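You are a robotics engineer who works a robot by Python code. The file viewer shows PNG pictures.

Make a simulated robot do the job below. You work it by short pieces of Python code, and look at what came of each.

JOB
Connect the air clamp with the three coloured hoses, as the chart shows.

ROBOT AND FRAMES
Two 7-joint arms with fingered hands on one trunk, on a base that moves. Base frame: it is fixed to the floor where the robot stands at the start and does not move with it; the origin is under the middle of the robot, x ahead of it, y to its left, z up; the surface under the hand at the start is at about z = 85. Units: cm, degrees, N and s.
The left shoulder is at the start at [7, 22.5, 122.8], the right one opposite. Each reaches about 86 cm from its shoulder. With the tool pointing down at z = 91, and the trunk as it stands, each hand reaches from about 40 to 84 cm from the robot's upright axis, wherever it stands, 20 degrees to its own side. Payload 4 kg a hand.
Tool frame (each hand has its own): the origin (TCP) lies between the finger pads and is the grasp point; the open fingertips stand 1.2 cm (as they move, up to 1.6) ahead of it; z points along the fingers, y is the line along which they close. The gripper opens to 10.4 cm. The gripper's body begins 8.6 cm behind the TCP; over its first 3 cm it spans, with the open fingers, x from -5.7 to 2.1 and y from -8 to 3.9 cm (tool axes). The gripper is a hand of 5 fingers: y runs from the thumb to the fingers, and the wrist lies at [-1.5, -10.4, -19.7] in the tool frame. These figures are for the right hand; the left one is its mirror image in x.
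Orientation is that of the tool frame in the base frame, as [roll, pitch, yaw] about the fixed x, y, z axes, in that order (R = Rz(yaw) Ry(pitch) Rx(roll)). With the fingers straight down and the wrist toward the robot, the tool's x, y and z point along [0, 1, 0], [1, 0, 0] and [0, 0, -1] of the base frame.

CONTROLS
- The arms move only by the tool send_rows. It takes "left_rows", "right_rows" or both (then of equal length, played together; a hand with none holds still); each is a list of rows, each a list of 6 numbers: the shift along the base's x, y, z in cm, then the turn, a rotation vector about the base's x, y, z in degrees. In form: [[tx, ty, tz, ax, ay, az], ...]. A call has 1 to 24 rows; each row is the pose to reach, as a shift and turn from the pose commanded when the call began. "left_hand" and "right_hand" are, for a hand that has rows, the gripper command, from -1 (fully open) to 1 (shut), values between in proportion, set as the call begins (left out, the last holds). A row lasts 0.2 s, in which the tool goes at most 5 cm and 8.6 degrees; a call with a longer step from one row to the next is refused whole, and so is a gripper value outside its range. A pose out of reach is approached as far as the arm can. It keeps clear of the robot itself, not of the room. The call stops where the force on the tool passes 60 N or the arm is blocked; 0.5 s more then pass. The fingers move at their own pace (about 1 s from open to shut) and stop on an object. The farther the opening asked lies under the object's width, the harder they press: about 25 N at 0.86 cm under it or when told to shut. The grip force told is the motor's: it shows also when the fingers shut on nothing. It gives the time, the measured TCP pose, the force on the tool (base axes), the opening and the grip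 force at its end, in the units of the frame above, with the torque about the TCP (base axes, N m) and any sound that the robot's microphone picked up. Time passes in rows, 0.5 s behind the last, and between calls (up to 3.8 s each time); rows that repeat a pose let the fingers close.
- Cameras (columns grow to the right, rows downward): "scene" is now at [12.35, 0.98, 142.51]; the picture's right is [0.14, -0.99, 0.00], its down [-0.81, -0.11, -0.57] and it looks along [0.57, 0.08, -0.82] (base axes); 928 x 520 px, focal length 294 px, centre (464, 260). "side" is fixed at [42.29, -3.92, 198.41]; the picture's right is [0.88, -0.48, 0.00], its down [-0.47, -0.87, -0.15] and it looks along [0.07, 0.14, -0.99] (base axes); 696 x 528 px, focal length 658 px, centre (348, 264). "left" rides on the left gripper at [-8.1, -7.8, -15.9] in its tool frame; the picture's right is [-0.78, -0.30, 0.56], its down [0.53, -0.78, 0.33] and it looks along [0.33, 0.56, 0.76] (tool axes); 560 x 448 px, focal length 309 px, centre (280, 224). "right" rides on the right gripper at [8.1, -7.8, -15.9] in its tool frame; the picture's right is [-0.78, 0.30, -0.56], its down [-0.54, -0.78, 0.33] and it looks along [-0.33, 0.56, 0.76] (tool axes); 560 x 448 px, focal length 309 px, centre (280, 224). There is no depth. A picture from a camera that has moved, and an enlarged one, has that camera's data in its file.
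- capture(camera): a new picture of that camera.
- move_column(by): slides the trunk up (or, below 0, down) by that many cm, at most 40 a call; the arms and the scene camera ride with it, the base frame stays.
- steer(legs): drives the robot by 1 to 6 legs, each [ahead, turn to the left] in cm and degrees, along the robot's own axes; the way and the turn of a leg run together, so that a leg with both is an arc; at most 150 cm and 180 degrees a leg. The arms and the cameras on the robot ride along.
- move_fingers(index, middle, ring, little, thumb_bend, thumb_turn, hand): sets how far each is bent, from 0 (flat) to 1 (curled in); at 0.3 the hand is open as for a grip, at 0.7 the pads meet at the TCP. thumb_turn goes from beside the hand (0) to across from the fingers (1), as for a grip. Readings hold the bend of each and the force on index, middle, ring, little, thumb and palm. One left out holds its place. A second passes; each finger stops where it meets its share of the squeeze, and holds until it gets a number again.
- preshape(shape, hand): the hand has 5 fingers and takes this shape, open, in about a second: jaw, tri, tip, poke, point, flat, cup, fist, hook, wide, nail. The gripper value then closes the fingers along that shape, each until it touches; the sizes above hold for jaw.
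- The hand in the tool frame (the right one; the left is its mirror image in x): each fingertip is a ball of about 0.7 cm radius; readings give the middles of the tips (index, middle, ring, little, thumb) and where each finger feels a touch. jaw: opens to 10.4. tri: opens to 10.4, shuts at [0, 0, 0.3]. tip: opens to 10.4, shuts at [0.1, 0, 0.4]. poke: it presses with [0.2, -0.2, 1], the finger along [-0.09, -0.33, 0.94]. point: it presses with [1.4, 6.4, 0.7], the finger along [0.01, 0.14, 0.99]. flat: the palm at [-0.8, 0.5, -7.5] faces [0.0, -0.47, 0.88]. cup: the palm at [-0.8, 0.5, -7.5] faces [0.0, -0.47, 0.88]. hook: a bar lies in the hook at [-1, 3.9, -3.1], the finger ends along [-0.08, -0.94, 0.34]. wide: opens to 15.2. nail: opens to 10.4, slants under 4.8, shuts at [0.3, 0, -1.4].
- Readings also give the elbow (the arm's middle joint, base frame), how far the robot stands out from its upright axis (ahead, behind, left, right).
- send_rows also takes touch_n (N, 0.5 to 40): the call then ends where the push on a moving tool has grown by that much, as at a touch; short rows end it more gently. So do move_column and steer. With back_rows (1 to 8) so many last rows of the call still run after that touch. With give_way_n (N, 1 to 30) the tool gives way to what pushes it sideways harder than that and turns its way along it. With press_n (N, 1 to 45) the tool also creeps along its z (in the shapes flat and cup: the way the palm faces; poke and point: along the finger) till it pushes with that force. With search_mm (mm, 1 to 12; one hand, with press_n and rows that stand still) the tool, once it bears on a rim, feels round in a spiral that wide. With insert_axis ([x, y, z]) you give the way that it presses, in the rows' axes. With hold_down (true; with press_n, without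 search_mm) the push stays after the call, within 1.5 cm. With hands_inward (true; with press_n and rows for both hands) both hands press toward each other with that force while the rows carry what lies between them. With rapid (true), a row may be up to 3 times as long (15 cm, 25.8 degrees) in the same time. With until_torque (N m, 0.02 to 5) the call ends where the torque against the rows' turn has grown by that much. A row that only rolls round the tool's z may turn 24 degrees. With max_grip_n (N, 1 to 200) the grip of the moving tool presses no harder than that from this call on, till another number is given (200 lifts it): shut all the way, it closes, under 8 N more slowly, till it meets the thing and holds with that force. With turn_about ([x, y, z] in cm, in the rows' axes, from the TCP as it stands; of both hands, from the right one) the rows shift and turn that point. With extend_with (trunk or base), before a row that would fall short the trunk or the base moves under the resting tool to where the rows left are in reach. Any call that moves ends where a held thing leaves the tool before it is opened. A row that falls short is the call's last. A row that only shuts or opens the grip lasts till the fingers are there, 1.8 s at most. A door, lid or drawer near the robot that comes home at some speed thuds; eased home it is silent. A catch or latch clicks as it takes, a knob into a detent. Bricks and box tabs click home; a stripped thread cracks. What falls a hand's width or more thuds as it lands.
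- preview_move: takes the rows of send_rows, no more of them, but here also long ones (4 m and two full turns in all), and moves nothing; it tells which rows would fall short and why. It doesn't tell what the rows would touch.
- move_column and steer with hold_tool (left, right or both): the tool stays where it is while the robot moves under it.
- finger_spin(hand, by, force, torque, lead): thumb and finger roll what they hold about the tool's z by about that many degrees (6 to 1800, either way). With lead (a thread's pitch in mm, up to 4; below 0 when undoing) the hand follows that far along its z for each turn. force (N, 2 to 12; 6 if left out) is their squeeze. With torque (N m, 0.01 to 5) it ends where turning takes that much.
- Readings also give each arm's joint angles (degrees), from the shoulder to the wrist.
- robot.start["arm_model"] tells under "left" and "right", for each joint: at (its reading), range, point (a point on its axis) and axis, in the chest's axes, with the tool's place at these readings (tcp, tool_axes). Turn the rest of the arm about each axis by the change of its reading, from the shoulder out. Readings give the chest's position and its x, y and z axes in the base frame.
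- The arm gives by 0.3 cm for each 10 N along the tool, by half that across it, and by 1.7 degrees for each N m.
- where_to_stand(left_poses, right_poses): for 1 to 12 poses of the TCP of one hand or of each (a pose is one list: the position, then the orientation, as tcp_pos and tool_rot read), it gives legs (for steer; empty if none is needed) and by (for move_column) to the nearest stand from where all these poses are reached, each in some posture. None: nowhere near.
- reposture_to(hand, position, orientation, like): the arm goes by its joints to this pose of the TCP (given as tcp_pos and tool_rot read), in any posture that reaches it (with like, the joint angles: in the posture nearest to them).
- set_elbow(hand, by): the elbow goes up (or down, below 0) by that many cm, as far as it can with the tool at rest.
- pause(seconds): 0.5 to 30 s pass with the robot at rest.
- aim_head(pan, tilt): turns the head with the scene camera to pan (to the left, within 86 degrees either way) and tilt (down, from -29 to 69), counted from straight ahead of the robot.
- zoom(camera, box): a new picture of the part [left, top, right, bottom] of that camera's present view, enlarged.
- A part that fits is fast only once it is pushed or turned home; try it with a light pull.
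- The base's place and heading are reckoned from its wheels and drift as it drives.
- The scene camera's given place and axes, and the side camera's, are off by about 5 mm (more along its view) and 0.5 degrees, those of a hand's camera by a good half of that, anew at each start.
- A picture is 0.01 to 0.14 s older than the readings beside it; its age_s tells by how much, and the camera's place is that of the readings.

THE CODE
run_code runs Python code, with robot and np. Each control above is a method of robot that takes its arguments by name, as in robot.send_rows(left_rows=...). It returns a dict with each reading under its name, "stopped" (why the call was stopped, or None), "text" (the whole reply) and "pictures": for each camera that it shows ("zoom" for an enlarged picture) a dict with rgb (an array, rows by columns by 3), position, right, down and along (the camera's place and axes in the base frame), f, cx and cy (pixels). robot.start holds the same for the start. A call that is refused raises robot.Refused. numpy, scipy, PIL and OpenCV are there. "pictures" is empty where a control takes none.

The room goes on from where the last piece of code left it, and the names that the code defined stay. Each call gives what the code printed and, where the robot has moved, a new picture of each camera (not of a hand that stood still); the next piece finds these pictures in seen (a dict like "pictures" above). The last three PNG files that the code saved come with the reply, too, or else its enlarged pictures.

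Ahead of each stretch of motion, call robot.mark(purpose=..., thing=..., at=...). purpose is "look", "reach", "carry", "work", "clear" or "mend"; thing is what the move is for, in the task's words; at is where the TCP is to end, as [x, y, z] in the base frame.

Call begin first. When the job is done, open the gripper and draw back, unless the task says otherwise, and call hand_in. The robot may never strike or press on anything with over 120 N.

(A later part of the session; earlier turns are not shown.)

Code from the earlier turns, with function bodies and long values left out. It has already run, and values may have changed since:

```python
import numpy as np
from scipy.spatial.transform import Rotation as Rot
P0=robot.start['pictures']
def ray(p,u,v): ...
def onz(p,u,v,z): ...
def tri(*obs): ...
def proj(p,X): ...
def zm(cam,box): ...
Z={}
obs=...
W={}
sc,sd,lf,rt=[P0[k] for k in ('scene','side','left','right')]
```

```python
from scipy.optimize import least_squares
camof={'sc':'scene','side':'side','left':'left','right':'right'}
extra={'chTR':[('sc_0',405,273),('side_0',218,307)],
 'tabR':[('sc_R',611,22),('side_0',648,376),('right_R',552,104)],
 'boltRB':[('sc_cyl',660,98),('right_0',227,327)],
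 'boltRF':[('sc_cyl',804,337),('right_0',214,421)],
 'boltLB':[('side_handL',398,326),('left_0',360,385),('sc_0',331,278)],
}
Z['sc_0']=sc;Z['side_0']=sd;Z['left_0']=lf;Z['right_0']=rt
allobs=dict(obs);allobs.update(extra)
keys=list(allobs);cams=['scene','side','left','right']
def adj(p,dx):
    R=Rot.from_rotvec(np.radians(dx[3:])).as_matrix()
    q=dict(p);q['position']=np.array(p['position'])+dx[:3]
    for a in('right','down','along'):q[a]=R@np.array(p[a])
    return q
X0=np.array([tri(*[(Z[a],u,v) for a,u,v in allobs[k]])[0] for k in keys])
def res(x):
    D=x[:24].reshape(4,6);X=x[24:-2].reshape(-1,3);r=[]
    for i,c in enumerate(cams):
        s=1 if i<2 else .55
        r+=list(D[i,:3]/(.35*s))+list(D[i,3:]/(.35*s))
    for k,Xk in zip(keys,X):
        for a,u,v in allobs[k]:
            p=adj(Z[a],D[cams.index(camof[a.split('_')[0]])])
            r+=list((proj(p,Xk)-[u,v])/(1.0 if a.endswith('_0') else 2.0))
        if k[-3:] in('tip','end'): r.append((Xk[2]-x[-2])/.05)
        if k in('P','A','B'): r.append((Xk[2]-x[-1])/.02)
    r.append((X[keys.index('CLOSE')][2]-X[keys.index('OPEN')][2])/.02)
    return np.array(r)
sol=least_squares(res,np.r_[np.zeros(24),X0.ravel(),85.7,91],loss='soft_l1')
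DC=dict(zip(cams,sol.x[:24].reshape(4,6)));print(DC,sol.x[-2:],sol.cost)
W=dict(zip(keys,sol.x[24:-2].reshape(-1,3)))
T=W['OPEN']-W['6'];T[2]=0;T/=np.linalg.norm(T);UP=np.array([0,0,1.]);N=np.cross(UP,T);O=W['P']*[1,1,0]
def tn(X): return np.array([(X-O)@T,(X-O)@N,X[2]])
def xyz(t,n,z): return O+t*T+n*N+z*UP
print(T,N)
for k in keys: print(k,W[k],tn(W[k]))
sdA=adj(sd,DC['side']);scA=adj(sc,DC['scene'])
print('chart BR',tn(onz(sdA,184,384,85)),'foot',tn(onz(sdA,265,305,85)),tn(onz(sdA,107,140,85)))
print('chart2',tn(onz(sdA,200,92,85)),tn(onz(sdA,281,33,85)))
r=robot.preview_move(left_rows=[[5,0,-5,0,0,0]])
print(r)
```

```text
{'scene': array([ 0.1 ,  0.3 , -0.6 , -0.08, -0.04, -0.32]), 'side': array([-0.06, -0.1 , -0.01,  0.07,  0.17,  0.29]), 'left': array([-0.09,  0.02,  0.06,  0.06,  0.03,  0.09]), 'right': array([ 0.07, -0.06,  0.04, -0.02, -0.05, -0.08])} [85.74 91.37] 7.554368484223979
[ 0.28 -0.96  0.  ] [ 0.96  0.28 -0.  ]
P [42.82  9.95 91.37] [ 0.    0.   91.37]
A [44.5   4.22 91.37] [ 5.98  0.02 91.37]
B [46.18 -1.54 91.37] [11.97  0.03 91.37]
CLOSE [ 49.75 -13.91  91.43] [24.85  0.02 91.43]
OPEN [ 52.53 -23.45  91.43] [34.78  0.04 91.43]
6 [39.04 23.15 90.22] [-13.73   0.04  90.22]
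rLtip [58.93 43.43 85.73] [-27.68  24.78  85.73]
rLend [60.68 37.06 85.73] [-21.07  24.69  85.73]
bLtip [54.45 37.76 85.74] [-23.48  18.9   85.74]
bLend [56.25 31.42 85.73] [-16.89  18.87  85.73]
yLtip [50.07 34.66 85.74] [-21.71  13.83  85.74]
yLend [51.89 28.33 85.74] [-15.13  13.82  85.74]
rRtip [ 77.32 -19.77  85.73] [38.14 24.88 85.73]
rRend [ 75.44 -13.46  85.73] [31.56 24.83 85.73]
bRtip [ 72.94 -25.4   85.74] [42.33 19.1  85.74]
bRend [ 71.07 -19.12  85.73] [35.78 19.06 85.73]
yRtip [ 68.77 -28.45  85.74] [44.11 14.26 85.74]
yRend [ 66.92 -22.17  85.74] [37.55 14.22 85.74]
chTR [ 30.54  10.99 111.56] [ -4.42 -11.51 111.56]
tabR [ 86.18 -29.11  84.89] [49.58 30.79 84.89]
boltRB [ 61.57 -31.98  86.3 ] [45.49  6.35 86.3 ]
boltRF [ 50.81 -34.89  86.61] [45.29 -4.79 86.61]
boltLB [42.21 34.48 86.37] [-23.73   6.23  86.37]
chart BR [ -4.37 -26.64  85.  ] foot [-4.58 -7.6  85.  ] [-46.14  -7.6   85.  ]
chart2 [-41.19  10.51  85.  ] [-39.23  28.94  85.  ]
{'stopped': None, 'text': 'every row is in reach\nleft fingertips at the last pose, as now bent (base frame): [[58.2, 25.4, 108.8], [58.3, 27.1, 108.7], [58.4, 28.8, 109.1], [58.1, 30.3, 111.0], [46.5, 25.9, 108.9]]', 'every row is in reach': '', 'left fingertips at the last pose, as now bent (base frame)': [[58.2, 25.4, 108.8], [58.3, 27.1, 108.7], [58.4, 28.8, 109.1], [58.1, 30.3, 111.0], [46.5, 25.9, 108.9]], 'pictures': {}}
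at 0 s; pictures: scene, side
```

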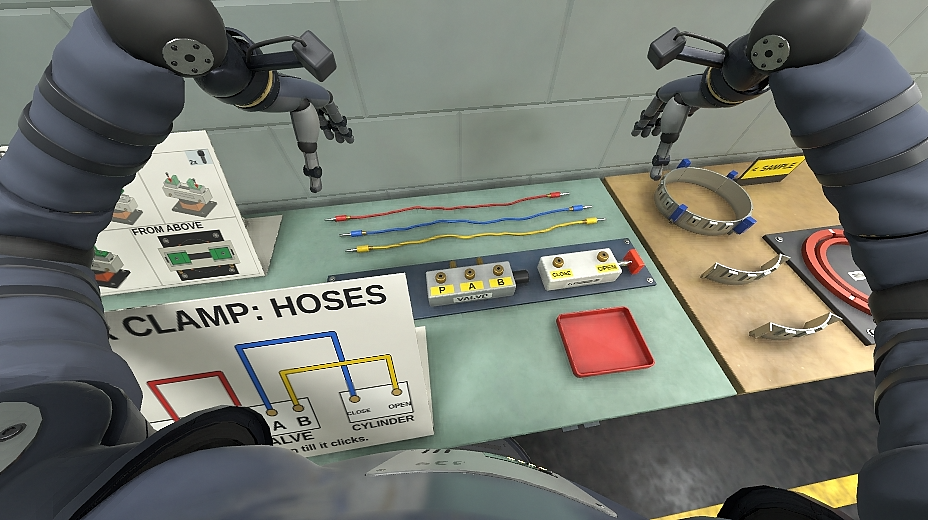

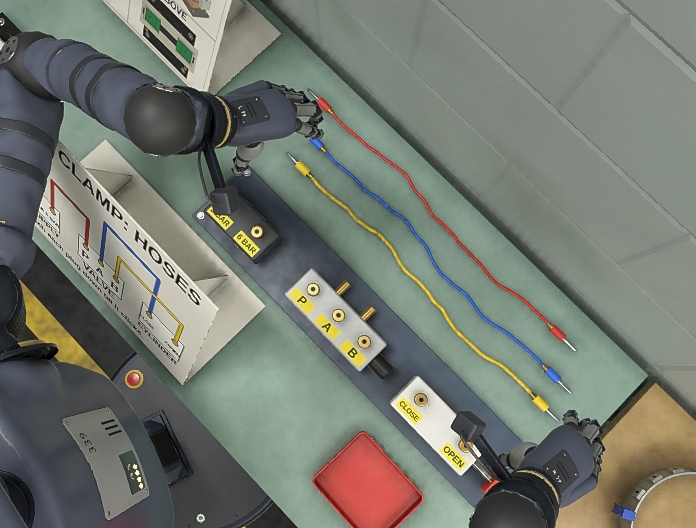

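```python
AM=robot.start['arm_model'];CH0=np.array(robot.start['chest position'])
def rv(v): return Rot.from_rotvec(np.radians(v)).as_matrix()
def fk(s,q,ch):
    m=AM[s];R=np.eye(3);p=np.zeros(3);pts=[];axs=[]
    for i in range(7):
        a=np.array(m['axis'][i]);a=a/np.linalg.norm(a);c=np.array(m['point'][i])
        pts.append(R@c+p+ch);axs.append(R@a)
        th=np.radians(q[i]-m['at'][i]);K=np.array([[0,-a[2],a[1]],[a[2],0,-a[0]],[-a[1],a[0],0]])
        Ri=np.eye(3)+np.sin(th)*K+(1-np.cos(th))*K@K
        p=p+R@(c-Ri@c);R=R@Ri
    return R@np.array(m['tcp'])+p+ch, R@np.array(m['tool_axes']).T, np.array(pts),np.array(axs)
def swivel(s,pts):
    S,E,Wr=pts[1],pts[3],pts[5];u=(Wr-S)/np.linalg.norm(Wr-S)
    dn=-UP+u*(u@UP);dn/=np.linalg.norm(dn);out=np.cross(u,dn)*(1 if s=='left' else -1)
    e=E-S;return np.degrees(np.arctan2(e@out,e@dn))
def ik(s,p,R,sw,ch,q0):
    lo,hi=np.array(AM[s]['range']).T
    def f(q):
        pp,RR,pts,_=fk(s,q,ch)
        return np.r_[pp-p,np.degrees(Rot.from_matrix(R.T@RR).as_rotvec())*.3,((swivel(s,pts)-sw+180)%360-180)*.05]
    o=least_squares(f,np.clip(q0,lo+1,hi-1),bounds=(lo,hi),max_nfev=60)
    return o.x,np.linalg.norm(o.fun)
def drect(X,a,e1,e2):
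    d=X-a;u=np.clip(d@e1/(e1@e1),0,1);v=np.clip(d@e2/(e2@e2),0,1)
    return np.linalg.norm(d-np.outer(u,e1)-np.outer(v,e2),axis=1)
CHART=(xyz(-4.4,-11.5,111.6),-42.5*T,xyz(0,-26.6,85)-xyz(0,-11.5,111.6))
CHART2=(xyz(-41,10.5,85),-40*T,12*N+31*UP)
def spheres(s,p,R,pts):
    sg=1 if s=='right' else -1
    k=np.linspace(0,1,12)[:,None]
    X=[pts[1]+k*(pts[3]-pts[1]),pts[3]+k*(pts[5]-pts[3])];r=[np.full(12,6.),np.linspace(5.8,4,12)]
    loc=np.array([[8.6,-8.5,-17,3],[4,-8,-17,2],[-1.5,-7,-15.3,4],[-1.5,-4,-12,4.2],[-1.5,-1,-9,4.3],[-2.5,2,-5,3.3]])
    X.append(p+(loc[:,:3]*[sg,1,1])@R.T);r.append(loc[:,3])
    return np.vstack(X),np.concatenate(r)
def clear(s,q,ch):
    p,R,pts,_=fk(s,q,ch);X,r=spheres(s,p,R,pts)
    return (drect(X,*CHART)-r).min(),(drect(X,*CHART2)-r).min()
def Rgrasp(s,a,pin=None):
    sg=1 if s=='right' else -1
    if pin is None: pin=T*sg
    a=np.radians(a);z=pin*np.sin(a)-UP*np.cos(a);x=-sg*(pin*np.cos(a)+UP*np.sin(a))
    return np.c_[x,np.cross(z,x),z]
def Rins(s,a,yaw):
    sg=1 if s=='right' else -1
    return rv(UP*yaw)@rv(N*90*sg)@Rgrasp(s,a)
for s in('left','right'):
    p,R,pts,_=fk(s,AM[s]['at'],CH0);print(s,p,swivel(s,pts),clear(s,AM[s]['at'],CH0),np.linalg.norm(pts[3]-pts[1]),np.linalg.norm(pts[5]-pts[3]))
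    print(Rins(s,45,0))
body={c+e:W[c+e+'end']+(W[c+e+'tip']-W[c+e+'end'])*(2.45/6.57) for c in 'rby' for e in 'LR'}
for dz in (0,10,18):
    ch=CH0+[0,0,dz];print('trunk',dz)
    for name,p,R in [('yL',body['yL'],Rgrasp('left',45)),('rL',body['rL'],Rgrasp('left',45)),('B0',W['B']+UP*1.4,Rins('left',45,0)),('B-35',W['B']+UP*1.4,Rins('left',45,-35)),('A-35',W['A']+UP*1.4,Rins('left',45,-35)),('6-35',W['6']+UP*1.4,Rins('left',45,-35)),('6-60',W['6']+UP*1.4,Rins('left',45,-60))]:
        for sw in(80,110,140):
            q,e=ik('left',p,R,sw,ch,AM['left']['at'])
            print(name,sw,q.round(0),round(e,1),np.round(clear('left',q,ch),1))
```

```text
left [ 47.44  25.89 114.08] 61.14725639852994 (np.float64(-0.033469159084548394), np.float64(21.267292312823535)) 33.057079423324744 31.06793362938708
[[-0.2   0.96  0.2 ]
 [ 0.68  0.28 -0.68]
 [-0.71 -0.   -0.71]]
right [ 58.78 -23.54 112.29] 58.20924600770666 (np.float64(34.07717616037416), np.float64(68.83460946875215)) 33.06485445302913 31.066361228827553
[[-0.2   0.96 -0.2 ]
 [ 0.68  0.28  0.68]
 [ 0.71  0.   -0.71]]
trunk 0
yL 80 [  55.   39.  -84.  100.   13. -109.   59.] 0.0 [-5.9 16.9]
yL 110 [  82.   34. -121.  100.   37.  -99.   81.] 0.0 [ 2.1 17.5]
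yL 140 [  99.   20. -147.  100.   55.  -83.   97.] 0.1 [ 7. 22.]
rL 80 [ 56.  40. -76.  80.  11. -91.  46.] 0.0 [-5.4 15.7]
rL 110 [  80.   38. -115.   80.   33.  -83.   65.] 0.0 [ 1.5 16.3]
rL 140 [  96.   26. -147.   80.   52.  -70.   80.] 0.0 [ 6.1 19.9]
B0 80 [ 61.  37. -95. 126.   3. -66. 137.] 0.0 [-4.4 16.6]
B0 110 [  89.   28. -126.  126.    3.  -65.  168.] 0.0 [-0.  19.4]
B0 140 [  94.   25. -131.  126.    4.  -64.  172.] 1.2 [-0.1 20.8]
B-35 80 [ 57.  44. -83. 113.  52. -30.  72.] 0.0 [-4.5 17.2]
B-35 110 [  89.   39. -122.  113.   10.  -15.  133.] 0.0 [ 4.2 18. ]
B-35 140 [ 100.   32. -135.  113.  -21.  -16.  172.] 0.9 [ 7.1 20.2]
A-35 80 [ 49.  54. -74. 118.  62. -29.  58.] 0.0 [-5.2 19.5]
A-35 110 [  89.   50. -123.  118.   16.  -10.  121.] 0.0 [ 4.2 19.3]
A-35 140 [ 101.   44. -138.  118.  -28.  -12.  172.] 0.9 [ 4.9 20.1]
6-35 80 [-15.  65.  -4. 116. 105. -44.   0.] 0.0 [-4. 15.]
6-35 110 [  71.   85. -106.  116.  143.  -22.  -26.] 0.0 [-2.4 15. ]
6-35 140 [ 108.   81. -147.  116.  163.  -19.  -44.] 1.1 [-0.7 14.8]
6-60 80 [ 18.  66. -33. 102. 120. -64. -21.] 0.0 [-4.6 10.4]
6-60 110 [  82.   73. -113.  102.  150.  -47.  -42.] 0.0 [ 1.3 10.4]
6-60 140 [ 102.   68. -140.  102.  164.  -43.  -53.] 1.0 [ 4.5 10.5]
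trunk 10
yL 80 [ 47.  33. -86.  85.   7. -98.  64.] 0.0 [-1.3 21.2]
yL 110 [  69.   28. -120.   85.   30.  -92.   84.] 0.0 [ 6.9 20.8]
yL 140 [  83.   16. -147.   85.   49.  -79.   99.] 0.1 [ 9.4 22. ]
rL 80 [ 49.  32. -77.  64.   5. -79.  52.] 0.0 [-0.4 19. ]
rL 110 [  67.   31. -112.   64.   27.  -75.   68.] 0.0 [ 6.1 19.2]
rL 140 [  80.   21. -144.   64.   47.  -65.   82.] 0.0 [10.5 19.9]
B0 80 [  52.   35. -101.  113.  -11.  -57.  145.] 0.0 [-0.9 20.7]
B0 110 [  75.   25. -129.  113.  -11.  -62.  172.] 0.1 [-0.3 21.7]
B0 140 [  77.   24. -130.  113.   -9.  -62.  172.] 1.6 [-0.3 21.9]
B-35 80 [ 48.  40. -86. 101.  47. -19.  67.] 0.0 [-0.1 21.1]
B-35 110 [  75.   34. -122.  101.  -27.  -13.  161.] 0.0 [ 6.9 20.2]
B-35 140 [  81.   31. -129.  101.  -33.  -16.  172.] 1.2 [ 7.1 20.9]
A-35 80 [ 39.  49. -76. 105.  63. -20.  46.] 0.0 [-2.2 22.3]
A-35 110 [  73.   45. -120.  105.  -34.   -8.  162.] 0.0 [ 5.  20.7]
A-35 140 [  79.   43. -128.  106.  -40.  -12.  172.] 1.3 [ 4.8 20.6]
6-35 80 [ -9.  58. -18. 103. 107. -40. -15.] 0.0 [-4.4 15. ]
6-35 110 [ 33.  74. -77. 103. 151. -21. -45.] 0.0 [-0.6 15. ]
6-35 140 [ 50.  74. -97. 103. 164. -19. -55.] 1.2 [ 0.9 15.1]
6-60 80 [ 16.  57. -39.  89. 117. -62. -34.] 0.0 [-3.9 10.4]
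6-60 110 [ 55.  65. -96.  89. 149. -46. -52.] 0.0 [ 3.8 10.4]
6-60 140 [  73.   63. -120.   89.  164.  -43.  -62.] 0.9 [ 6.5 10.5]
trunk 18
yL 80 [ 42.  25. -87.  68.   3. -88.  68.] 0.0 [ 1.2 22. ]
yL 110 [  59.   22. -120.   68.   26.  -84.   85.] 0.0 [ 6.5 22. ]
yL 140 [  71.   11. -147.   68.   47.  -74.   98.] 0.1 [ 8.4 22. ]
rL 80 [ 45.  21. -78.  41.   1. -66.  57.] 0.0 [ 2.9 19.9]
rL 110 [  56.   20. -110.   41.   24.  -64.   69.] 0.0 [ 7.5 19.9]
rL 140 [  65.   15. -141.   41.   47.  -58.   79.] 0.0 [10.4 19.9]
B0 80 [  45.   30. -103.   99.  -22.  -50.  153.] 0.0 [-2.2 24.6]
B0 110 [  62.   24. -125.   99.  -20.  -56.  172.] 0.4 [-1.  24.2]
B0 140 [  63.   23. -127.   99.  -18.  -56.  172.] 1.9 [-0.9 24.3]
B-35 80 [ 42.  34. -87.  87.  57. -10.  51.] 0.0 [ 2.  24.7]
B-35 110 [  61.   31. -115.   87.  -47.   -9.  172.] 0.4 [ 6. 23.]
B-35 140 [  78.   17. -147.   87.  115.   29.   35.] 0.2 [ 7.4 27.3]
A-35 80 [ 34.  42. -78.  91.  81. -12.  21.] 0.0 [ 0.3 24.5]
A-35 110 [  61.   40. -117.   91.   98.    9.   24.] 0.0 [ 5.  22.8]
A-35 140 [  78.   27. -147.   91.  105.   29.   37.] 0.1 [ 5.  24.4]
6-35 80 [ -4.  51. -28.  88. 113. -39. -31.] 0.0 [-3.8 15. ]
6-35 110 [ 26.  64. -75.  88. 160. -24. -61.] 0.0 [ 0.5 15. ]
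6-35 140 [ 31.  65. -81.  89. 164. -23. -63.] 1.4 [ 1.1 15. ]
6-60 80 [ 17.  49. -44.  74. 118. -61. -46.] 0.0 [-1.1 10.4]
6-60 110 [ 44.  56. -90.  74. 151. -48. -61.] 0.0 [ 5.2 10.4]
6-60 140 [  55.   55. -107.   74.  164.  -46.  -69.] 1.0 [ 7.2 10.4]
at 0 s; pictures: none, as the robot has not moved
```

```python
for dz in (3,8,12):
    ch=CH0+[0,0,dz];print('trunk',dz)
    for name,p,R in [('yL',body['yL'],Rgrasp('left',45)),('bL',body['bL'],Rgrasp('left',45)),('rL',body['rL'],Rgrasp('left',45))]+[(k+str(y),W[k]+UP*1.4,Rins('left',45,y)) for k in 'BA6' for y in(-55,-75)]:
        out=''
        for sw in(105,125):
            q,e=ik('left',p,R,sw,ch,[70,40,-110,95,70,-60,40])
            out+=f' | {sw} {q.round(0)} e{e:.1f} {np.round(clear("left",q,ch),1)}'
        print(name,out)
    for name,p,R in [(c+'R',body[c+'R'],Rgrasp('right',45)) for c in 'ybr']+[(k+str(y),W[k]+UP*1.4,Rins('right',45,y)) for k,y in (('OPEN',0),('OPEN',45),('CLOSE',50),('CLOSE',-50),('P',60))]:
        q,e=ik('right',p,R,60,ch,AM['right']['at'])
        print('  R',name,q.round(0),round(e,1),np.round(clear('right',q,ch),1),tn(fk('right',q,ch)[2][5]))
```

```text
trunk 3
yL  | 105 [  75.   34. -115.   96.   31.  -99.   79.] e0.0 [ 2.6 17.9] | 125 [  88.   26. -136.   96.   45.  -90.   91.] e0.0 [ 6.6 20.5]
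bL  | 105 [  74.   35. -112.   87.   29.  -92.   72.] e0.0 [ 2.4 17.8] | 125 [  87.   28. -134.   87.   43.  -84.   83.] e0.0 [ 6.3 19.8]
rL  | 105 [  72.   37. -108.   76.   27.  -82.   63.] e0.0 [ 2.  16.7] | 125 [  85.   32. -131.   76.   41.  -75.   74.] e0.0 [ 5.7 18.3]
B-55  | 105 [  80.   37. -113.   97.  138.  -16.  -10.] e0.0 [ 4.7 18.1] | 125 [  87.   34. -123.   97.  164.  -13.  -31.] e0.6 [ 6.6 19.1]
B-75  | 105 [  80.   29. -111.   81.  152.  -41.  -33.] e0.0 [ 4.4 19.2] | 125 [  85.   27. -120.   81.  164.  -38.  -41.] e0.6 [ 6.  20.2]
A-55  | 105 [  79.   47. -112.  102.  139.  -20.  -17.] e0.0 [ 4.4 18.2] | 125 [  88.   43. -125.  102.  164.  -16.  -37.] e0.5 [ 6.8 18.8]
A-75  | 105 [  79.   38. -110.   87.  150.  -43.  -35.] e0.0 [ 4.4 17.9] | 125 [  87.   35. -123.   87.  164.  -40.  -45.] e0.5 [ 6.5 18.8]
6-55  | 105 [ 56.  74. -89. 101. 142. -44. -38.] e0.0 [-0.1 10.9] | 125 [  92.   70. -133.  101.  164.  -38.  -54.] e0.2 [ 4.2 10.9]
6-75  | 105 [ 68.  65. -99.  90. 143. -61. -47.] e0.0 [ 2.3 10. ] | 125 [  93.   59. -134.   90.  164.  -55.  -62.] e0.1 [ 7.7 10.2]
  R yR [  67.   27.  -96.   73. -164.   68. -138.] 1.7 [32.7 60.3] [ 27.34   4.48 101.46]
  R bR [  66.   17.  -92.   57. -164.   63. -143.] 1.5 [31.7 58.2] [ 25.55   9.14 101.29]
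  R rR [  66.   -2.  -88.   27. -164.   53. -150.] 1.1 [24.9 54. ] [ 21.27  14.81 101.09]
  R OPEN0 [  19.   49.  -21.   94.  -89.   56. -172.] 1.1 [37.2 78.4] [ 48.71 -10.62 106.66]
  R OPEN45 [  42.   46.  -39.   88.  -90.   79. -172.] 10.8 [37.2 73.8] [ 45.12  -2.74 112.54]
  R CLOSE50 [  44.   39.  -47.   91.  -90.   78. -172.] 8.7 [29.8 64.1] [ 36.9   -0.67 111.62]
  R CLOSE-50 [   5.   38.  -26.  124. -164.   59.  -89.] 2.4 [26.4 68.5] [ 29.62 -17.04 106.86]
  R P60 [  54.   16.  -69.   86.  -90.   65. -172.] 5.0 [11.3 39.8] [ 14.67   3.02 109.35]
trunk 8
yL  | 105 [  68.   31. -115.   89.   28.  -95.   81.] e0.0 [ 5.  19.7] | 125 [  81.   23. -136.   89.   42.  -87.   92.] e0.0 [ 9.  21.8]
bL  | 105 [  68.   32. -111.   80.   26.  -88.   73.] e0.0 [ 4.8 19.6] | 125 [  80.   25. -133.   80.   40.  -81.   84.] e0.0 [ 8.7 21.2]
rL  | 105 [  66.   33. -107.   68.   24.  -78.   65.] e0.0 [ 4.4 18.2] | 125 [  77.   28. -129.   68.   38.  -72.   75.] e0.0 [ 7.9 19.5]
B-55  | 105 [  74.   34. -113.   91.  148.  -16.  -24.] e0.0 [ 7.2 19.5] | 125 [  79.   32. -120.   91.  164.  -14.  -37.] e0.7 [ 8.7 20. ]
B-75  | 105 [  74.   26. -111.   75.  154.  -41.  -40.] e0.0 [ 7.  20.9] | 125 [  79.   24. -119.   75.  164.  -39.  -46.] e0.6 [ 8.5 21.6]
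A-55  | 105 [  72.   44. -111.   95.  146.  -20.  -28.] e0.0 [ 6.9 19.2] | 125 [  79.   42. -120.   95.  164.  -17.  -42.] e0.7 [ 8.5 19.4]
A-75  | 105 [  73.   35. -110.   81.  151.  -43.  -41.] e0.0 [ 7.  19.2] | 125 [  80.   33. -121.   81.  164.  -41.  -50.] e0.5 [ 9.1 19.9]
6-55  | 105 [ 46.  69. -83.  95. 142. -43. -43.] e0.0 [ 1.2 10.9] | 125 [  75.   67. -120.   95.  164.  -38.  -59.] e0.2 [ 5.  10.9]
6-75  | 105 [ 59.  60. -94.  84. 142. -61. -52.] e0.0 [ 3.9 10.1] | 125 [  81.   56. -128.   84.  164.  -55.  -66.] e0.0 [ 9.  10.2]
  R yR [  65.   22. -102.   63. -164.   62. -133.] 2.0 [32.3 60.2] [ 27.27   4.71 101.54]
  R bR [  63.   12.  -97.   46. -164.   56. -139.] 1.7 [30.3 58.2] [ 25.52   9.32 101.36]
  R rR [  63.  -11. -114.    7. -145.   39. -143.] 0.7 [20.2 54.2] [ 21.5   13.44 100.96]
  R OPEN0 [  18.   49.  -27.   91.  -92.   49. -172.] 2.2 [39.2 78.1] [ 47.54 -10.8  107.61]
  R OPEN45 [  46.   50.  -56.   89.  -91.   65. -172.] 11.7 [35.  73.5] [ 43.05  -3.58 113.48]
  R CLOSE50 [  48.   43.  -62.   92.  -91.   64. -172.] 9.7 [27.7 63.8] [ 35.27  -1.75 112.58]
  R CLOSE-50 [  -6.   25.  -15.  117. -164.   49. -108.] 2.8 [26.7 69.1] [ 30.07 -17.66 105.89]
  R P60 [  55.   17.  -77.   84.  -91.   56. -172.] 6.0 [ 9.9 39.9] [ 13.96   1.83 110.24]
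trunk 12
yL  | 105 [  64.   28. -115.   81.   25.  -91.   81.] e0.0 [ 6.5 21.4] | 125 [  75.   21. -135.   81.   40.  -84.   93.] e0.0 [ 8.7 22. ]
bL  | 105 [  63.   29. -111.   72.   24.  -84.   74.] e0.0 [ 6.3 21.3] | 125 [  74.   23. -132.   72.   38.  -78.   85.] e0.0 [10.1 21.3]
rL  | 105 [  61.   29. -106.   59.   22.  -74.   66.] e0.0 [ 5.9 19.8] | 125 [  71.   25. -128.   59.   37.  -69.   75.] e0.0 [ 9.2 19.9]
B-55  | 105 [  69.   32. -113.   85.  157.  -16.  -37.] e0.0 [ 9.1 20.9] | 125 [  72.   31. -117.   85.  164.  -15.  -42.] e0.9 [ 9.9 21.1]
B-75  | 105 [  69.   23. -111.   68.  156.  -42.  -45.] e0.0 [ 8.8 22.6] | 125 [  73.   22. -118.   68.  164.  -41.  -50.] e0.7 [10.2 23.1]
A-55  | 105 [  67.   41. -110.   89.  152.  -20.  -38.] e0.0 [ 8.2 20.1] | 125 [  71.   40. -117.   89.  164.  -19.  -46.] e0.8 [ 8.5 20.3]
A-75  | 105 [  68.   33. -109.   74.  152.  -44.  -47.] e0.0 [ 8.8 20.4] | 125 [  74.   31. -119.   74.  164.  -42.  -54.] e0.6 [10.8 20.9]
6-55  | 105 [ 41.  65. -80.  88. 143. -44. -48.] e0.0 [ 2.2 10.9] | 125 [  64.   64. -112.   88.  164.  -39.  -62.] e0.3 [ 5.5 10.9]
6-75  | 105 [ 53.  56. -91.  77. 142. -61. -56.] e0.0 [ 5.  10.3] | 125 [  73.   53. -123.   77.  164.  -55.  -69.] e0.0 [ 9.6 10.3]
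  R yR [  63.   18. -106.   54. -164.   57. -129.] 2.2 [31.5 60.1] [ 27.2    4.89 101.57]
  R bR [  60.    5. -100.   32. -164.   49. -137.] 1.8 [28.1 58.1] [ 25.47   9.49 101.35]
  R rR [  61.  -10. -134.    7. -133.   33. -135.] 2.2 [21.  54.6] [ 22.28  11.56 101.62]
  R OPEN0 [  19.   49.  -34.   88.  -93.   43. -172.] 3.0 [39.  77.9] [ 46.58 -10.94 108.34]
  R OPEN45 [  52.   52.  -72.   89.  -92.   53. -172.] 12.3 [33.2 73.2] [ 41.54  -4.47 113.94]
  R CLOSE50 [  53.   44.  -75.   91.  -92.   53. -172.] 10.4 [26.2 63.7] [ 34.08  -2.74 113.12]
  R CLOSE-50 [  -9.   18.  -12.  111. -164.   42. -117.] 2.8 [26.5 69.1] [ 29.81 -18.01 105.45]
  R P60 [  56.   16.  -85.   82.  -92.   49. -172.] 6.8 [ 8.8 39.9] [ 13.39   0.85 110.9 ]
at 0 s; pictures: none, as the robot has not moved
```

```python
ch=CH0+[0,0,6]
for name,p,R in [(c+'R',body[c+'R'],Rgrasp('right',45)) for c in 'ybr']+[(k+str(y),W[k]+UP*1.4,Rins('right',45,y)) for k,y in (('OPEN',0),('OPEN',45),('OPEN',-30),('CLOSE',50),('CLOSE',-50),('P',60))]:
  out=''
  for sw in (50,75):
    q,e=ik('right',p,R,sw,ch,[60,40,-70,90,60,-60,50])
    out+=f' | {sw} {q.round(0)} e{e:.1f} {clear("right",q,ch)[0]:.1f}'
  print('R',name,out,tn(fk('right',q,ch)[2][5]))
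QP={}
for s,k,sw in(('left','yL',120),('right','yR',70)):
    p=body[k]+UP*12;R=Rgrasp(s,45)
    q,e=ik(s,p,R,sw,ch,[70,40,-100,95,30,-90,70]);QP[s]=q;print(s,q,e)
    for u in np.linspace(0,1,9):
        qq=np.array(AM[s]['at'])*(1-u)+q*u;pp,RR,pts,_=fk(s,qq,ch)
        print('  ',tn(pp),tn(pts[3]),np.round(clear(s,qq,ch),1))
```

```text
R yR  | 50 [ 40.  19. -53.  69. -13. -65.  19.] e0.0 31.2 | 75 [ 53.  25. -79.  69.   1. -66.  35.] e0.0 32.1 [ 27.12   3.79 100.75]
R bR  | 50 [ 47.  11. -56.  52. -12. -60.  21.] e0.0 29.4 | 75 [ 57.  15. -80.  52.   4. -60.  34.] e0.0 30.7 [ 25.34   8.63 100.75]
R rR  | 50 [ 62. -11. -78.   7.   4. -42.  31.] e0.0 19.9 | 75 [ 63. -11. -92.   7.  17. -42.  32.] e0.0 19.9 [ 21.15  14.35 100.75]
R OPEN0  | 50 [ 16.  41. -14.  87.  90. -62.  -3.] e0.0 38.4 | 75 [ 27.  56. -41.  87. 110. -44.  -7.] e0.0 38.4 [ 49.79 -10.4  105.71]
R OPEN45  | 50 [ 49.  30. -36.  44.  99. -98. -45.] e0.0 37.2 | 75 [ 57.  36. -64.  44. 122. -89. -48.] e0.0 38.0 [ 52.78   3.27 105.71]
R OPEN-30  | 50 [ -0.  40.  -9. 107.  54. -43.  42.] e0.0 37.1 | 75 [ 10.  58. -32. 107.  50. -27.  64.] e0.0 37.1 [ 42.56 -16.51 105.71]
R CLOSE50  | 50 [ 44.  27. -40.  60. 100. -92. -35.] e0.0 35.4 | 75 [ 56.  34. -68.  60. 122. -80. -40.] e0.0 35.4 [ 42.5    4.81 105.71]
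R CLOSE-50  | 50 [  6.  40. -38. 122.  -4. -56. 108.] e0.0 23.6 | 75 [ 31.  53. -70. 122.  -7. -58. 134.] e0.0 23.6 [ 26.5  -18.18 105.72]
R P60  | 50 [ 49.   8. -61.  64.  99. -75. -22.] e0.0 16.3 | 75 [ 61.  11. -84.  64. 122. -63. -27.] e0.0 16.3 [ 16.55   7.78 105.64]
left [  97.96   31.92 -130.6   106.54   48.51  -96.4    84.74] 1.632305471031569e-11
   [-14.03   8.87 120.08] [-43.44  -6.58 122.4 ] [ 5.7 23.4]
   [-11.48   9.06 116.51] [-41.66  -5.03 122.77] [ 6.4 22.1]
   [ -9.53   9.01 112.86] [-39.84  -3.61 123.37] [ 7.1 21. ]
   [ -8.39   8.91 109.22] [-38.01  -2.35 124.21] [ 7.9 20.3]
   [ -8.19   8.95 105.74] [-36.2   -1.25 125.27] [ 8.8 19.9]
   [ -9.04   9.32 102.59] [-34.41  -0.34 126.53] [ 9.7 20. ]
   [-10.94  10.2  100.02] [-32.69   0.38 127.99] [10.7 20.5]
   [-13.84  11.69  98.31] [-31.03   0.9  129.61] [10.8 21.4]
   [-17.59  13.83  97.74] [-29.45   1.21 131.4 ] [10.8 21.9]
right [ 58.46  30.1  -70.43  84.37   8.07 -78.83  23.72] 3.3212449048012895e-14
   [ 36.61   6.02 118.29] [ 48.92 -26.73 121.33] [37.3 70.2]
   [ 25.19   9.6  118.79] [ 48.26 -26.09 120.43] [38.3 69.4]
   [ 16.95  11.49 123.72] [ 47.56 -25.49 119.51] [34.1 61.6]
   [ 14.9   14.17 130.18] [ 46.83 -24.95 118.58] [33.3 57.7]
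   [ 19.06  18.57 133.65] [ 46.07 -24.46 117.64] [35.5 58.1]
   [ 26.73  23.15 130.82] [ 45.28 -24.02 116.69] [35.3 61.8]
   [ 34.27  25.05 121.63] [ 44.46 -23.64 115.74] [33.8 66.1]
   [ 38.97  22.11 109.16] [ 43.61 -23.31 114.79] [32.3 65.3]
   [40.   14.23 97.74] [ 42.74 -23.04 113.84] [29.4 60.9]
at 0 s; pictures: none, as the robot has not moved
```

```python
rtA=adj(rt,DC['right']);lfA=adj(lf,DC['left'])
for u,v in((347,115),):
    for n in (31,33,35):
        o,d=ray(rtA,u,v);X=o+d*((n-(o-O)@N)/(d@N));print(n,tn(X),proj(scA,X),proj(sdA,X))
s='right';q0=np.array(AM[s]['at']);p0=fk(s,q0,ch)[0]
for tt,nn,zz in[(40,14,98),(38,8,104),(36,4,110),(32,6,112),(30,8,118),(36,0,112),(28,6,106)]:
  for sw in(50,70):
    p=xyz(tt,nn,zz);q,e=ik(s,p,Rgrasp(s,45),sw,ch,[70,40,-100,95,30,-90,70]);mx=[];dv=[]
    for u in np.linspace(0,1,21):
        pp,RR,pts,_=fk(s,q0*(1-u)+q*u,ch)
        H=pp+np.array([[0,6.5,1],[0,-6.8,1],[-5.8,4,-2],[10,-9,-17]])@RR.T
        mx.append(((H-O)@N).max());k=np.clip((pp-p0)@(p-p0)/((p-p0)@(p-p0)),0,1);dv.append(np.linalg.norm(pp-p0-k*(p-p0)))
    print((tt,nn,zz),sw,q.round(0),'max n %.1f dev %.1f'%(max(mx),max(dv)))
```

```text
31 [ 48.37  31.   107.69] [631.11  98.2 ] [717.51 369.88]
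33 [ 49.79  33.   106.34] [630.1   99.36] [729.48 367.08]
35 [ 51.22  35.   104.98] [629.17 100.45] [741.09 364.36]
(40, 14, 98) 50 [ 46.  24. -49.  85.  -4. -80.  10.] max n 29.1 dev 27.1
(40, 14, 98) 70 [ 58.  31. -70.  85.   8. -79.  24.] max n 29.8 dev 26.9
(38, 8, 104) 50 [ 44.  29. -47. 105.  -1. -95.   7.] max n 23.4 dev 29.8
(38, 8, 104) 70 [ 60.  37. -68. 105.  12. -93.  24.] max n 24.6 dev 29.5
(36, 4, 110) 50 [  48.   30.  -46.  116.    2. -108.    6.] max n 19.4 dev 33.5
(36, 4, 110) 70 [  64.   39.  -66.  116.   17. -105.   24.] max n 21.0 dev 33.1
(32, 6, 112) 50 [  54.   23.  -50.  112.    2. -112.    7.] max n 21.1 dev 35.6
(32, 6, 112) 70 [  69.   31.  -69.  112.   19. -109.   25.] max n 22.6 dev 35.5
(30, 8, 118) 50 [  67.   21.  -55.  107.   12. -115.   11.] max n 22.9 dev 35.9
(30, 8, 118) 70 [  77.   26.  -67.  107.   24. -113.   22.] max n 23.9 dev 35.6
(36, 0, 112) 50 [  47.   32.  -43.  125.    4. -114.    5.] max n 16.0 dev 34.9
(36, 0, 112) 70 [  64.   43.  -64.  125.   20. -110.   24.] max n 17.8 dev 34.5
(28, 6, 106) 50 [  49.   20.  -57.  110.   -4. -110.   13.] max n 22.4 dev 33.9
(28, 6, 106) 70 [  65.   26.  -75.  110.   13. -109.   31.] max n 23.6 dev 34.4
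at 0 s; pictures: none, as the robot has not moved
```

```python
def eul(R): return list(Rot.from_matrix(R).as_euler('xyz',degrees=True))
def Rof(r,s): return Rot.from_euler('xyz',r[s+'_tool_rot'],degrees=True).as_matrix()
def show(r,sides=('left','right')):
    global last
    last=r
    print('stopped:',r['stopped'],'t',r.get('time_s'),'chest',r.get('chest position'),[l for l in r['text'].split('\n') if 'sound' in l.lower() or 'click' in l.lower() or 'heard' in l.lower()])
    for s in sides:
        if s+'_tcp_pos' not in r: continue
        q=np.array(r[s+'_joint angles']);c=np.array(r['chest position']);p,R,pts,_=fk(s,q,c)
        print(s,'tn',tn(np.array(r[s+'_tcp_pos'])),'rot',r[s+'_tool_rot'],'F',r[s+'_ft_force'],'gap',r[s+'_finger_gap'],'grip',r[s+'_finger_force'],'ff',r.get(s+'_finger forces'))
        print('   q',q.round(0),'sw %.0f'%swivel(s,pts),'clear',np.round(clear(s,q,c),1),'tips',r[s+'_fingertips'])
robot.mark(purpose='reach',thing='yellow hose plugs',at=list(body['yR']))
r=robot.move_column(by=6);show(r)
r=robot.preshape(shape='tip',hand='right')
r=robot.preshape(shape='tip',hand='left');show(r)
print(r['text'])
ch=np.array(r['chest position'])
p=xyz(39,7,108);R=Rgrasp('right',45)
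q,e=ik('right',p,R,62,ch,[60,35,-60,105,10,-100,20]);print(q,e)
try:
    r=robot.reposture_to(hand='right',position=list(p),orientation=eul(R),like=list(q));show(r)
except robot.Refused as ex: print('refused',ex)
```

```text
stopped: None t 1.3 chest [-0.03, 0.06, 128.89] []
left tn [-14.1    8.87 120.03] rot [180.0, -0.1, 89.9] F [-0.4, -0.6, 0.1] gap 10.34 grip 0.1 ff [0.0, 0.0, 0.1, 0.0, 0.1, 0.0]
   q [  65.   58.  -36.  127.   65. -103.   51.] sw 61 clear [ 5.8 23.6] tips [[-0.62, 5.81, 0.27], [1.02, 5.91, 0.43], [2.79, 5.96, -0.02], [4.3, 5.68, -1.93], [0.03, -5.95, 0.1]]
right tn [ 36.51   5.89 118.23] rot [-180.0, -0.1, 90.1] F [0.4, 0.6, -0.2] gap 10.39 grip 0.1 ff [0.1, 0.1, 0.1, 0.0, 0.0, 0.0]
   q [  69.   44.  -44.  105. -127.   97. -138.] sw 58 clear [37.2 70.1] tips [[0.63, 5.74, 0.34], [-1.11, 5.88, 0.34], [-2.83, 5.92, 0.08], [-4.32, 5.69, -2.0], [-0.01, -5.91, 0.15]]
stopped: None t 3.1 chest [-0.01, 0.06, 128.88] []
left tn [-14.1    8.86 120.08] rot [180.0, -0.1, 90.0] F [-0.7, 0.4, -0.1] gap 10.3 grip 0.2 ff [0.0, 0.1, 0.1, 0.0, 0.0, 0.1]
   q [  65.   58.  -36.  127.   65. -103.   51.] sw 61 clear [ 5.8 23.5] tips [[-0.09, 5.71, 0.25], [0.92, -0.37, -4.31], [2.53, -0.82, -4.97], [3.57, -1.01, -5.46], [0.03, -5.95, 0.1]]
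right tn [ 36.52   5.94 118.24] rot [-180.0, -0.1, 90.1] F [0.3, 0.2, 0.0] gap 10.39 grip 0.1 ff [0.0, 0.1, 0.1, 0.0, 0.0, 0.0]
   q [  69.   44.  -44.  104. -127.   97. -138.] sw 58 clear [37.3 70.1] tips [[-0.02, 5.83, 0.2], [-0.88, -0.38, -4.68], [-2.59, -0.72, -5.5], [-3.61, -0.79, -6.12], [0.03, -5.95, 0.17]]
time_s: 3.1
left_tcp_pos: [47.41, 25.96, 120.08]
left_tool_rot: [180.0, -0.1, 90.0]
left_ft_force: [-0.7, 0.4, -0.1]
left_ft_torque: [-0.03, -0.03, 0.02]
left_finger_gap: 10.3
left_finger_force: 0.2
left_shape: tip
left_bend: [0.31, 0.9, 0.92, 0.92, 0.3, 0.97]
left_finger forces: [0.0, 0.1, 0.1, 0.0, 0.0, 0.1]
left_fingertips: [[-0.09, 5.71, 0.25], [0.92, -0.37, -4.31], [2.53, -0.82, -4.97], [3.57, -1.01, -5.46], [0.03, -5.95, 0.1]]
left_joint angles: [64.8, 58.1, -35.7, 126.8, 65.1, -103.4, 51.0]
left_elbow: [24.4, 49.74, 122.45]
right_tcp_pos: [58.68, -23.48, 118.24]
right_tool_rot: [-180.0, -0.1, 90.1]
right_ft_force: [0.3, 0.2, 0.0]
right_ft_torque: [-0.01, 0.01, -0.01]
right_finger_gap: 10.39
right_finger_force: 0.1
right_shape: tip
right_bend: [0.3, 0.93, 0.95, 0.96, 0.3, 0.97]
right_finger forces: [0.0, 0.1, 0.1, 0.0, 0.0, 0.0]
right_fingertips: [[-0.02, 5.83, 0.2], [-0.88, -0.38, -4.68], [-2.59, -0.72, -5.5], [-3.61, -0.79, -6.12], [0.03, -5.95, 0.17]]
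right_joint angles: [69.3, 43.9, -44.3, 104.5, -127.0, 97.3, -138.2]
right_elbow: [30.51, -44.25, 121.42]
trunk travel left (down, up): [-78.3, 15.7]
robot x, y, heading: [0.02, 0.0, 0.2]
stands out: [65.5, 27.0, 57.9, 52.5]
chest position: [-0.01, 0.06, 128.88]
chest axes: [[1.0, 0.0, -0.0001], [0.0, 1.0, 0.0], [0.0001, 0.0, 1.0]]
head pan, tilt: [7.8, 55.2]
[ 55.44  36.76 -56.42 108.35  10.48 -97.41  14.41] 2.4819223471066714e-10
stopped: None t 9.1 chest [0.11, 0.07, 128.72] []
left tn [-14.19   8.76 120.11] rot [180.0, -0.1, 89.9] F [0.8, 0.3, 0.4] gap 10.38 grip 0.1 ff [0.0, 0.1, 0.0, 0.0, 0.0, 0.0]
   q [  65.   58.  -36.  127.   65. -104.   51.] sw 61 clear [ 5.7 23.3] tips [[0.03, 5.78, 0.19], [0.84, -0.21, -4.68], [2.52, -0.71, -5.46], [3.55, -0.85, -6.07], [0.02, -5.89, 0.34]]
right tn [ 39.01   7.02 107.98] rot [-179.8, 45.3, 106.4] F [0.2, 0.8, 0.5] gap 10.4 grip 0.1 ff [0.0, 0.1, 0.0, 0.0, 0.0, 0.0]
   q [ 54.  36. -54. 108.   9. -98.  13.] sw 60 clear [24.3 62.5] tips [[-0.02, 5.83, 0.2], [-0.88, -0.38, -4.68], [-2.59, -0.72, -5.5], [-3.57, -0.8, -6.17], [0.03, -5.95, 0.17]]
at 9 s; pictures: scene, right, left, side
```

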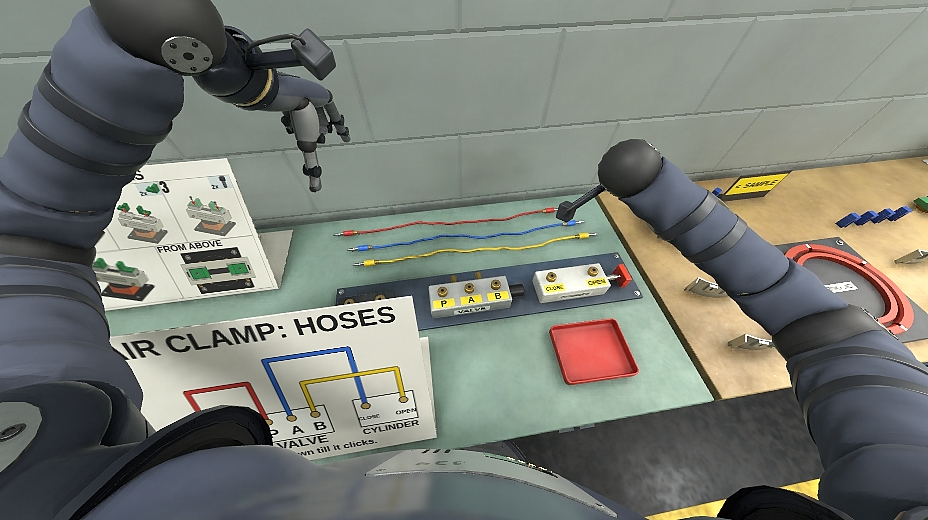

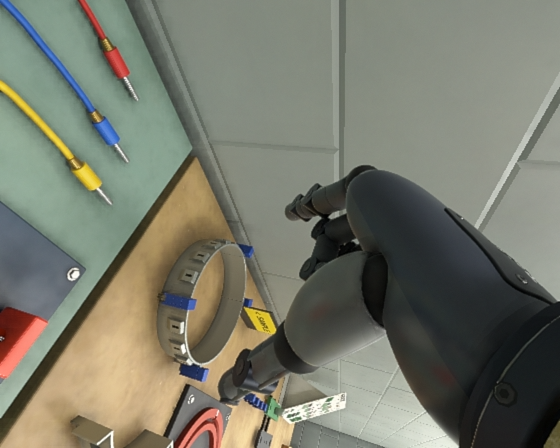

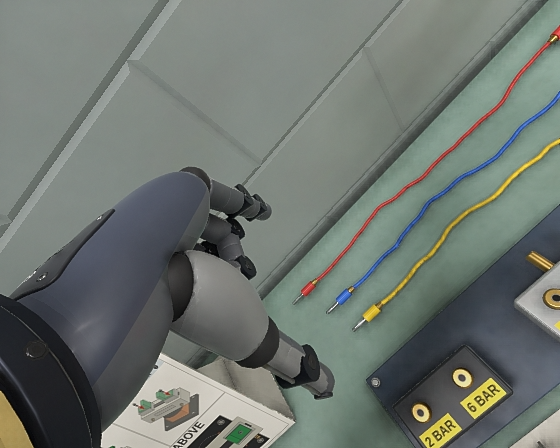

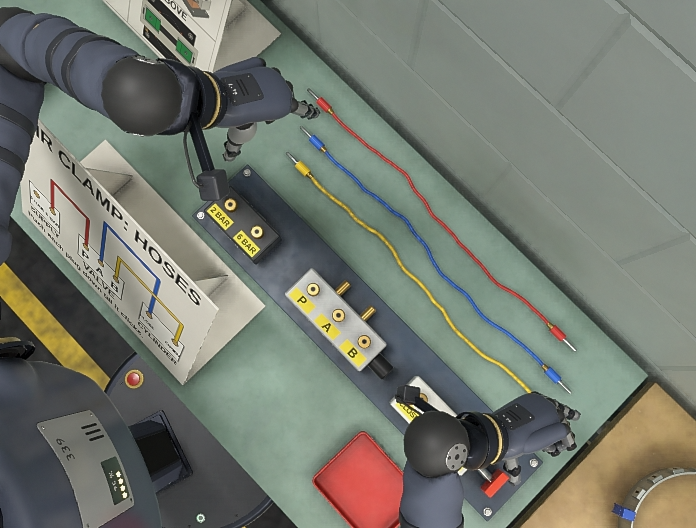

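```python
ch=np.array(last['chest position'])
p=body['yL']+UP*14;R=Rgrasp('left',45)
q,e=ik('left',p,R,118,ch,QP['left']);print(q,e)
robot.mark(purpose='reach',thing='left plug of the yellow hose',at=list(body['yL']))
try:
    r=robot.reposture_to(hand='left',position=list(p),orientation=eul(R),like=list(q));show(r)
except robot.Refused as ex: print('refused',ex)
```

```text
[  99.29   33.35 -128.29  108.17   49.11  -98.46   82.67] 6.855892897566219e-14
stopped: None t 12.4 chest [-0.0, -0.1, 128.98] []
left tn [-17.55  13.8   99.79] rot [-179.9, -45.2, 106.1] F [-0.7, -0.2, 0.3] gap 10.38 grip 0.1 ff [0.0, 0.0, 0.1, 0.0, 0.1, 0.0]
   q [  98.   34. -128.  108.   49.  -99.   82.] sw 117 clear [11.3 22. ] tips [[0.03, 5.78, 0.19], [0.84, -0.21, -4.68], [2.52, -0.71, -5.46], [3.55, -0.85, -6.07], [0.02, -5.89, 0.34]]
right tn [ 39.02   7.05 107.99] rot [-179.6, 45.2, 106.5] F [0.9, 0.3, 0.4] gap 10.4 grip 0.0 ff [0.0, 0.0, 0.0, 0.1, 0.0, 0.0]
   q [ 54.  36. -55. 108.   9. -98.  13.] sw 61 clear [24.3 62.7] tips [[-0.02, 5.83, 0.2], [-0.88, -0.38, -4.68], [-2.59, -0.72, -5.5], [-3.57, -0.8, -6.17], [0.03, -5.95, 0.17]]
at 12 s; pictures: scene, left, side
```

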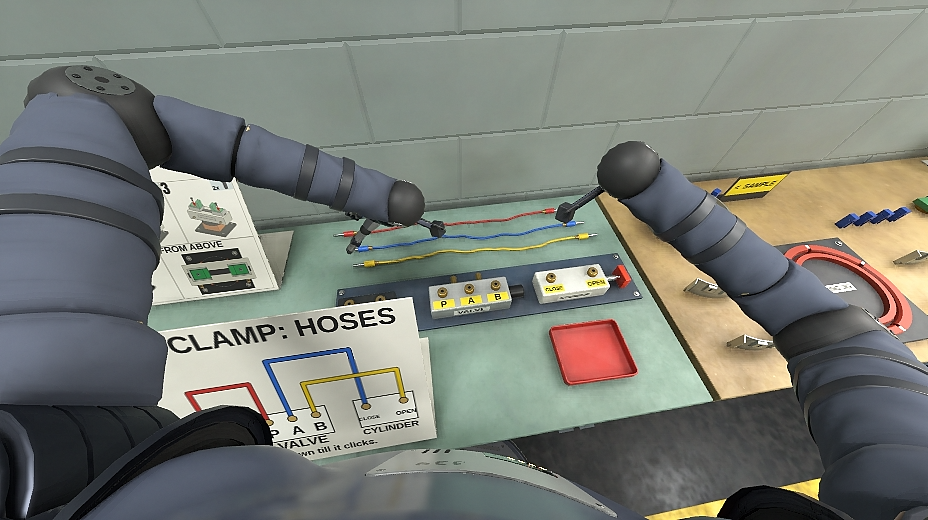

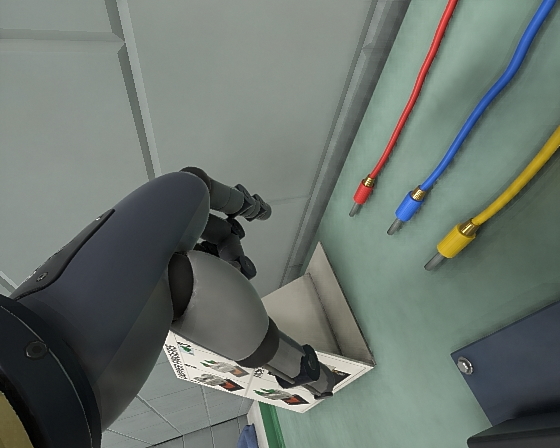

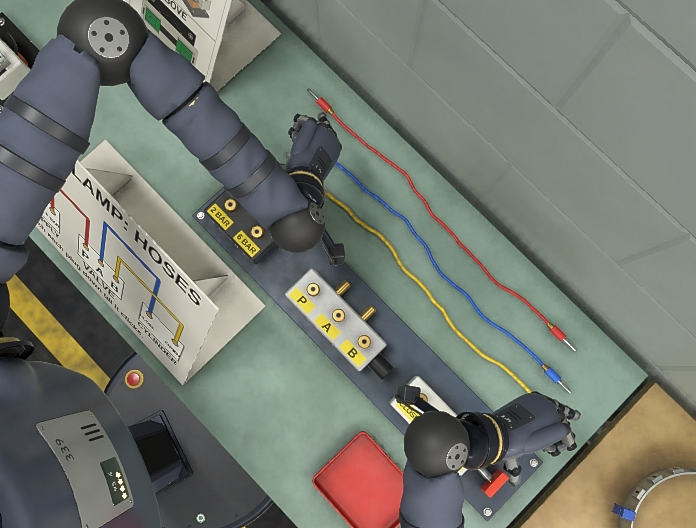

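```python
from scipy.spatial.transform import Slerp
from scipy.interpolate import CubicSpline, PchipInterpolator
cmd={'left':(body['yL']+UP*14,Rgrasp('left',45)),'right':(xyz(39,7,108),Rgrasp('right',45))}
def sync(s,r=None):
    r=r or last;cmd[s]=(np.array(r[s+'_tcp_pos']),Rof(r,s))
def path(s,wps,n,ease=True):
    # wps: list of (p,R); smooth path from the commanded pose
    ps=np.array([cmd[s][0]]+[w[0] for w in wps]);Rs=Rot.from_matrix([cmd[s][1]]+[w[1] for w in wps])
    d=np.maximum(np.linalg.norm(np.diff(ps,axis=0),axis=1)/5,np.degrees((Rs[1:]*Rs[:-1].inv()).magnitude())/8.6)+1e-6
    k=np.r_[0,np.cumsum(d)];k/=k[-1]
    u=np.arange(1,n+1)/n
    if ease: u=0.6*u+0.4*(3*u**2-2*u**3)
    u=np.clip(u,0,1)
    return list(zip(PchipInterpolator(k,ps)(u),Slerp(k,Rs)(u).as_matrix()))
def torows(s,poses):
    p0,R0=cmd[s]
    return [list(map(float,np.r_[p-p0,np.degrees(Rot.from_matrix(R@R0.T).as_rotvec())])) for p,R in poses]
def go(n,left=None,right=None,lh=None,rh=None,ease=True,preview=False,**kw):
    a={};P={}
    for s,w,h in(('left',left,lh),('right',right,rh)):
        if w is not None:
            P[s]=path(s,w,n,ease);a[s+'_rows']=torows(s,P[s])
            if h is not None and not preview:a[s+'_hand']=h
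    if preview:
        print(robot.preview_move(**a)['text']);return P
    r=robot.send_rows(**a,**kw)
    for s in P:
        if r['stopped'] or 'press_n' in kw: sync(s,r)
        else: cmd[s]=P[s][-1]
    show(r,tuple(P));return r
GL,GR=Rgrasp('left',45),Rgrasp('right',45)
robot.mark(purpose='reach',thing='both plugs of the yellow hose',at=list(body['yR']))
r=go(8,left=[(body['yL']+UP*4,GL)],right=[(body['yR']+UP*10-N*1,GR),(body['yR']+UP*4,GR)],lh=0.3,rh=0.3)
```

```text
stopped: None t 14.4 chest [0.02, -0.07, 128.84] []
left tn [-17.54  13.87  89.65] rot [-179.7, -45.2, 106.0] F [-0.4, 0.6, 0.1] gap 3.47 grip 0.1 ff [0.0, 0.0, 0.0, 0.1, 0.0, 0.1]
   q [  84.   30. -128.   97.   40.  -94.   86.] sw 117 clear [ 8.7 20.3] tips [[0.0, 2.46, 0.42], [0.93, -0.46, -4.66], [2.52, -0.71, -5.46], [3.64, -0.83, -6.19], [-0.05, -2.52, 0.32]]
right tn [39.91 14.24 89.78] rot [-179.6, 45.3, 106.5] F [0.1, 0.1, -0.7] gap 3.49 grip 0.0 ff [0.1, 0.0, 0.0, 0.1, 0.0, 0.0]
   q [ 47.  24. -62.  75.  -4. -70.  22.] sw 60 clear [31.4 60.5] tips [[0.06, 2.49, 0.4], [-0.9, -0.38, -4.75], [-2.59, -0.72, -5.5], [-3.57, -0.8, -6.17], [0.02, -2.58, 0.28]]
at 14 s; pictures: scene, right, left, side
```

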